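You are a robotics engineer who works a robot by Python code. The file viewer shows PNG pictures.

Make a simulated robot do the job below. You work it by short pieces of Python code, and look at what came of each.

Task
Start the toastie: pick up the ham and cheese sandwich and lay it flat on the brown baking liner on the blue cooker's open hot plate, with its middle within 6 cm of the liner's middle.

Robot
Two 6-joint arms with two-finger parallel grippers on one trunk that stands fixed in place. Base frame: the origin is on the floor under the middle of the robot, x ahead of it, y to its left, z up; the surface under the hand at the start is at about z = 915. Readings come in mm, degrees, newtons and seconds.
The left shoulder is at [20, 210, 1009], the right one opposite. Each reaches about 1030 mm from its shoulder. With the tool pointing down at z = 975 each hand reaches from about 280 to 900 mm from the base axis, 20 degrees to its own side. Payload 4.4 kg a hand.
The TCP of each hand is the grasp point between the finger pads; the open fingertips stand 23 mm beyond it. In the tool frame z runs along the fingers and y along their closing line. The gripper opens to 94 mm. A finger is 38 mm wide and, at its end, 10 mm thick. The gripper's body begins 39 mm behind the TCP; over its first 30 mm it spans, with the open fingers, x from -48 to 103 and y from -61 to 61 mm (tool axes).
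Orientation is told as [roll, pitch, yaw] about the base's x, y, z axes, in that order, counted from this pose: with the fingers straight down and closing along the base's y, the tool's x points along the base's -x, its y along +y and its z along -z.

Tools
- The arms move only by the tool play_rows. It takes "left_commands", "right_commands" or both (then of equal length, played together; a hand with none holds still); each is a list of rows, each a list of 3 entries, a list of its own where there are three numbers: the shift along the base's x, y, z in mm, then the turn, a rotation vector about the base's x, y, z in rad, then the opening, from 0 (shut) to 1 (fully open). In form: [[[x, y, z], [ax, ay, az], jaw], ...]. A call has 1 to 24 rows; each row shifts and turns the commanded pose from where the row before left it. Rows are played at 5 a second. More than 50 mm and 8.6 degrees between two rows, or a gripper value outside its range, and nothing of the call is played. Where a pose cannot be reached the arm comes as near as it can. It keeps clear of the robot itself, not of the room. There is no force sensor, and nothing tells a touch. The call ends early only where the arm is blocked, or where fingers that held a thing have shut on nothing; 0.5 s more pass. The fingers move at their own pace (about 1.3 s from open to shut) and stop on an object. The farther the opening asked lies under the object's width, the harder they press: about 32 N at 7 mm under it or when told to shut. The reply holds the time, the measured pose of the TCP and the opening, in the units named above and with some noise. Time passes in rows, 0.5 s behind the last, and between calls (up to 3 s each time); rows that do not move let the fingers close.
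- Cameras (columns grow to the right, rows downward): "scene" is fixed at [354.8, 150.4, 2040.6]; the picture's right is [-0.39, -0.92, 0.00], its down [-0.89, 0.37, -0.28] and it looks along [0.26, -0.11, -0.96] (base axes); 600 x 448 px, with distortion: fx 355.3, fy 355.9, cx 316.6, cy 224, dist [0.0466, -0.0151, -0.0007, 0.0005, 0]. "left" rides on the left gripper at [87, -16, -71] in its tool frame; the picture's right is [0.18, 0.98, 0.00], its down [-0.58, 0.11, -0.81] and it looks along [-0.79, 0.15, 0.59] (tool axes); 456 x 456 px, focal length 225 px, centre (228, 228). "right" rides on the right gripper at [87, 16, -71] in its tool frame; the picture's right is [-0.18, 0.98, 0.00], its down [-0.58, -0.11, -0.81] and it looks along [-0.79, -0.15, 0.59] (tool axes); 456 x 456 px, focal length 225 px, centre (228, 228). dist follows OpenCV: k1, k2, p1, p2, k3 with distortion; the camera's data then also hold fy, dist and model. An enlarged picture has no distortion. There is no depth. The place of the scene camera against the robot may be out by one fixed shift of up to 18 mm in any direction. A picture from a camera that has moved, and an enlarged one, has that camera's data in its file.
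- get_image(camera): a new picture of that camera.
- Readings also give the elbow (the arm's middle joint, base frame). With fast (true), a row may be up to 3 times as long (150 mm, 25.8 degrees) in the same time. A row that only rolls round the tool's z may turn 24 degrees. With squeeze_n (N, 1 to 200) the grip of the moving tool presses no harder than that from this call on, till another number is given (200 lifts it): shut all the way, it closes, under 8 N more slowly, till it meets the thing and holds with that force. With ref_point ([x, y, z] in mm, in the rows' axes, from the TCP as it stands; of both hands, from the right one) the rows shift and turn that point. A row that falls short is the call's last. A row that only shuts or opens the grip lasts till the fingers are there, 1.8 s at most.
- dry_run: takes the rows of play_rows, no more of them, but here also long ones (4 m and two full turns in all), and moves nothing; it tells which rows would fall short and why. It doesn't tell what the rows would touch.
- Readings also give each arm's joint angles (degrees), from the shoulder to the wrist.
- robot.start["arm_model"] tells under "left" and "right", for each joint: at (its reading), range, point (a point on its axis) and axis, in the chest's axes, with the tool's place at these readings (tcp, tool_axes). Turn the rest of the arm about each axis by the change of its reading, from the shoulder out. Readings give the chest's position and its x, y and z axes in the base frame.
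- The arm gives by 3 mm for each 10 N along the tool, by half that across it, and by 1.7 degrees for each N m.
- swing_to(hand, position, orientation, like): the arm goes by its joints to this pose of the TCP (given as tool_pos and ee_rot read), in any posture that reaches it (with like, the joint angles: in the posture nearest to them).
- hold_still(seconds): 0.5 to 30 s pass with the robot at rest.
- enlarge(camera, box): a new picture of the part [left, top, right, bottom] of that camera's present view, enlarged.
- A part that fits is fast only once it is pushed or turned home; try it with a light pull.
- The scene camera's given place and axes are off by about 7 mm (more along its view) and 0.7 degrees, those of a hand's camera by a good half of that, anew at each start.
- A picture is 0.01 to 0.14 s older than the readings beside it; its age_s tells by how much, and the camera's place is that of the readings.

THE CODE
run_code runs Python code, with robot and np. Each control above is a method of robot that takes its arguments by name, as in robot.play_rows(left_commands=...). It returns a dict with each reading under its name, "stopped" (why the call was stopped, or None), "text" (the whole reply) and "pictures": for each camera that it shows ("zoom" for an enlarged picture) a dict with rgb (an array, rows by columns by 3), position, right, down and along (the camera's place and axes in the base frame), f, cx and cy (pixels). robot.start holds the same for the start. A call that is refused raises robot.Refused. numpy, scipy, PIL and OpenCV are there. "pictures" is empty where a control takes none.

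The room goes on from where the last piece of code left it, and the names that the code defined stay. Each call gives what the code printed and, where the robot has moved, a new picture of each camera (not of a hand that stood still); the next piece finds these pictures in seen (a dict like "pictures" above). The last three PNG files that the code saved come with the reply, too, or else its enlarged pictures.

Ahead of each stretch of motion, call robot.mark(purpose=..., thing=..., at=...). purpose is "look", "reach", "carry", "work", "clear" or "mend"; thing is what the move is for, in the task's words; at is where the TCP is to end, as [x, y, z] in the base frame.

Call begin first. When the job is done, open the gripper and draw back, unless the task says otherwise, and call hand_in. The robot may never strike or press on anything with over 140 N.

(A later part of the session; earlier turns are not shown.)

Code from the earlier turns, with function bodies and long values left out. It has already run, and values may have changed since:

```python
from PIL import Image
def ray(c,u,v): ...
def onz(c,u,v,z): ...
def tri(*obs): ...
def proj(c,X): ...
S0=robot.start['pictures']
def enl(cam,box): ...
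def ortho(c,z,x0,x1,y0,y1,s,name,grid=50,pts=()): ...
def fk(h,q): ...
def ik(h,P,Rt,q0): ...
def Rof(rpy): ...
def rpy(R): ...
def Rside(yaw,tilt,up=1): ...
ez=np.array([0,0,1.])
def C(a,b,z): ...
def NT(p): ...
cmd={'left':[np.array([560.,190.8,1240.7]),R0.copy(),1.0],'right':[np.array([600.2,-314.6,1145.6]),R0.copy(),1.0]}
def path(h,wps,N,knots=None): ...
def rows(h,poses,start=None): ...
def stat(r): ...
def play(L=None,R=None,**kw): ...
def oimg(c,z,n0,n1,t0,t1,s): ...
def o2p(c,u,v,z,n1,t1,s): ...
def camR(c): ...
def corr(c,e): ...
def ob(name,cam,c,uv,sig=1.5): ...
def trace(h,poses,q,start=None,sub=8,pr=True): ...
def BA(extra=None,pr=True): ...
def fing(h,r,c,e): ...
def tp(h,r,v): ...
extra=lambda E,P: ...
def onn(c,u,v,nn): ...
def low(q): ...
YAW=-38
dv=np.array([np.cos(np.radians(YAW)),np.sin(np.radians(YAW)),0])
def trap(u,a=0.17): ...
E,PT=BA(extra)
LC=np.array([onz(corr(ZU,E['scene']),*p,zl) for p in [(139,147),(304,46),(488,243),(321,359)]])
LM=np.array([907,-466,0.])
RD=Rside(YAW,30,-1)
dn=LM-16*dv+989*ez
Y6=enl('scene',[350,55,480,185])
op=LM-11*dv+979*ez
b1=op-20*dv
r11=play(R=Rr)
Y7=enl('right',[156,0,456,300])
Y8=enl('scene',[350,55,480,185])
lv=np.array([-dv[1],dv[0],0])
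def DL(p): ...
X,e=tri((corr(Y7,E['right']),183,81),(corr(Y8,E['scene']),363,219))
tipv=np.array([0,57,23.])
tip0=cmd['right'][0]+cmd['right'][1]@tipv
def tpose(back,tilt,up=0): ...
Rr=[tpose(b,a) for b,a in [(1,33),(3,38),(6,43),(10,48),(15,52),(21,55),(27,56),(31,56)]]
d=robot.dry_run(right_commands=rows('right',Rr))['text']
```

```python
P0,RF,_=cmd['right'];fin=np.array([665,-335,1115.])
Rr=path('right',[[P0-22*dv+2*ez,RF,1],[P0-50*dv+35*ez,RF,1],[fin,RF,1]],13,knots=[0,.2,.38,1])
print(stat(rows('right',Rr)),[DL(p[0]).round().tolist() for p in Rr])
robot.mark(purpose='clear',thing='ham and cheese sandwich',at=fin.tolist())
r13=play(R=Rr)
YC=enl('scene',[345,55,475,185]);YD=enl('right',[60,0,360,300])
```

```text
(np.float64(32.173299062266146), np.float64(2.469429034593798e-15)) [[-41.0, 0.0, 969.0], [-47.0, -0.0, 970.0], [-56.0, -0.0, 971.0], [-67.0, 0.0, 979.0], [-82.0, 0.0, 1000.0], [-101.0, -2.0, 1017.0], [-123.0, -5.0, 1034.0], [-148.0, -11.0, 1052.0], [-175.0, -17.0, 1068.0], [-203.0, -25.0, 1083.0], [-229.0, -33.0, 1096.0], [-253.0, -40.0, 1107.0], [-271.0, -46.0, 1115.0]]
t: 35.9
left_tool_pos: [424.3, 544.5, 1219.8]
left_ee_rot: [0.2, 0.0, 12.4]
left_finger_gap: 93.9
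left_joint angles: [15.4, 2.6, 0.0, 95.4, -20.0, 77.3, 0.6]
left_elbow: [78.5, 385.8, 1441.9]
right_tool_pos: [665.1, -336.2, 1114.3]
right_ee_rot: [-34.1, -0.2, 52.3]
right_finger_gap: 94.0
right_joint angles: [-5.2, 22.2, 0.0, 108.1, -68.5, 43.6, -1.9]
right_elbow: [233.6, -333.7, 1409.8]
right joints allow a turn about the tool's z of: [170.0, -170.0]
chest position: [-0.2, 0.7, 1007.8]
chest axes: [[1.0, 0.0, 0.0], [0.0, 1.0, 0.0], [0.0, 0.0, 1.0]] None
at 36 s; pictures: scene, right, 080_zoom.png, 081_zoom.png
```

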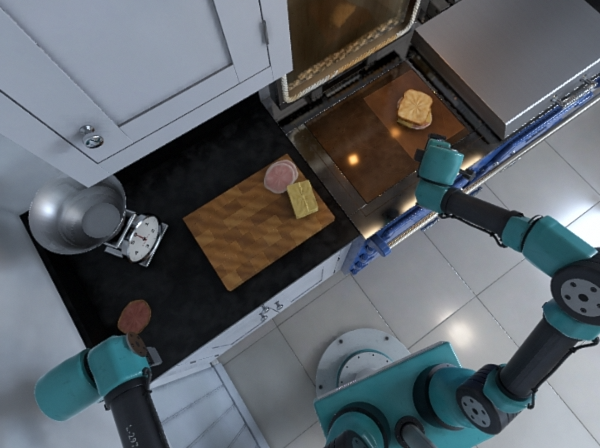

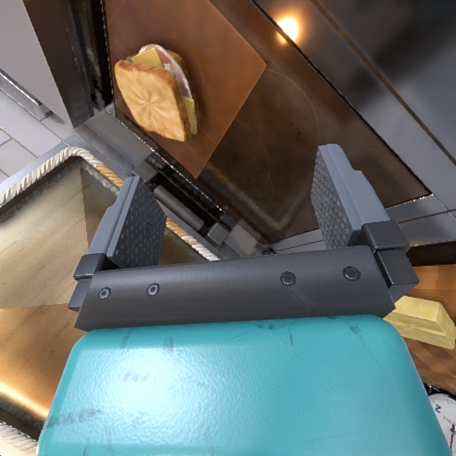

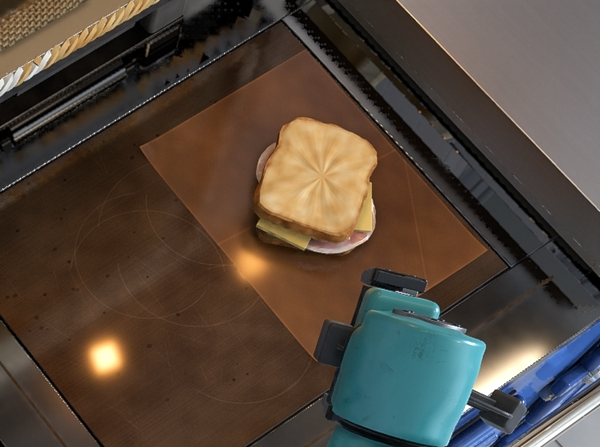

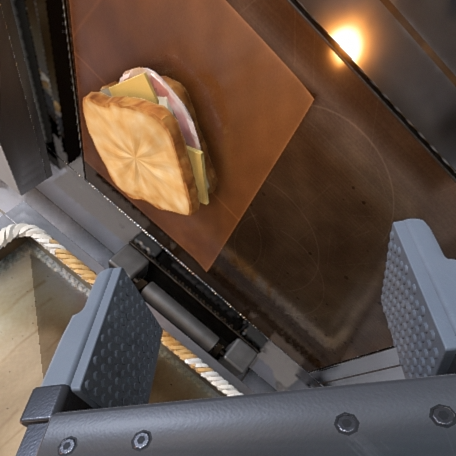

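```python
a=corr(YC,E['scene']);b=corr(YD,E['right'])
M,e=tri((a,322,174),(b,136,158));print('top middle',M,e)
print('cheese',tri((a,372,230),(b,146,73)),tri((a,304,248),(b,201,152)),tri((a,257,225),(b,207,204)))
L2=np.array([onz(a,*p,915) for p in [(139,147),(305,49),(487,250)]]);mid=(L2[0]+L2[2])/2
print('liner mid',mid,'moved',np.linalg.norm((mid-LC.mean(0))[:2]),'offset',np.linalg.norm((M-mid)[:2]))
df=np.abs(seen['scene']['rgb'].astype(int)-S0['scene']['rgb']).clip(0,85)*3
Image.fromarray(df.astype(np.uint8)).save('diff.png')
```

```text
top middle [ 903.6 -460.5  957.9] [3.1, 3.1]
cheese (array([ 835.7, -488. ,  938.4]), [3.5, 3.5]) (array([ 844.1, -417.3,  937.8]), [1.8, 1.8]) (array([ 883.6, -382.8,  942.3]), [2.0, 2.0])
liner mid [ 905.5 -464.3  915. ] moved 2.2768025857938357 offset 4.226677752415758
at 36 s; pictures: diff.png
```

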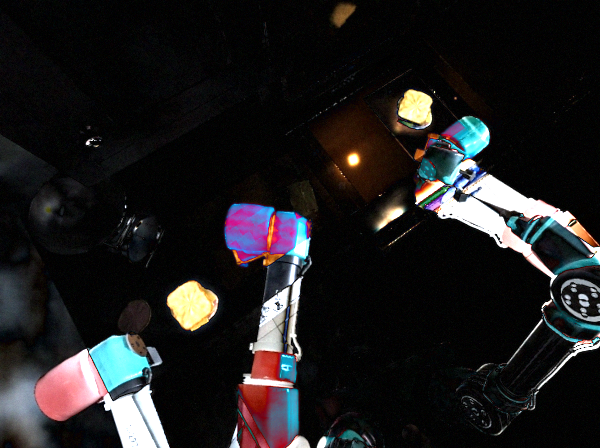

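Request:
hand_in()

```text
Handed in.
```

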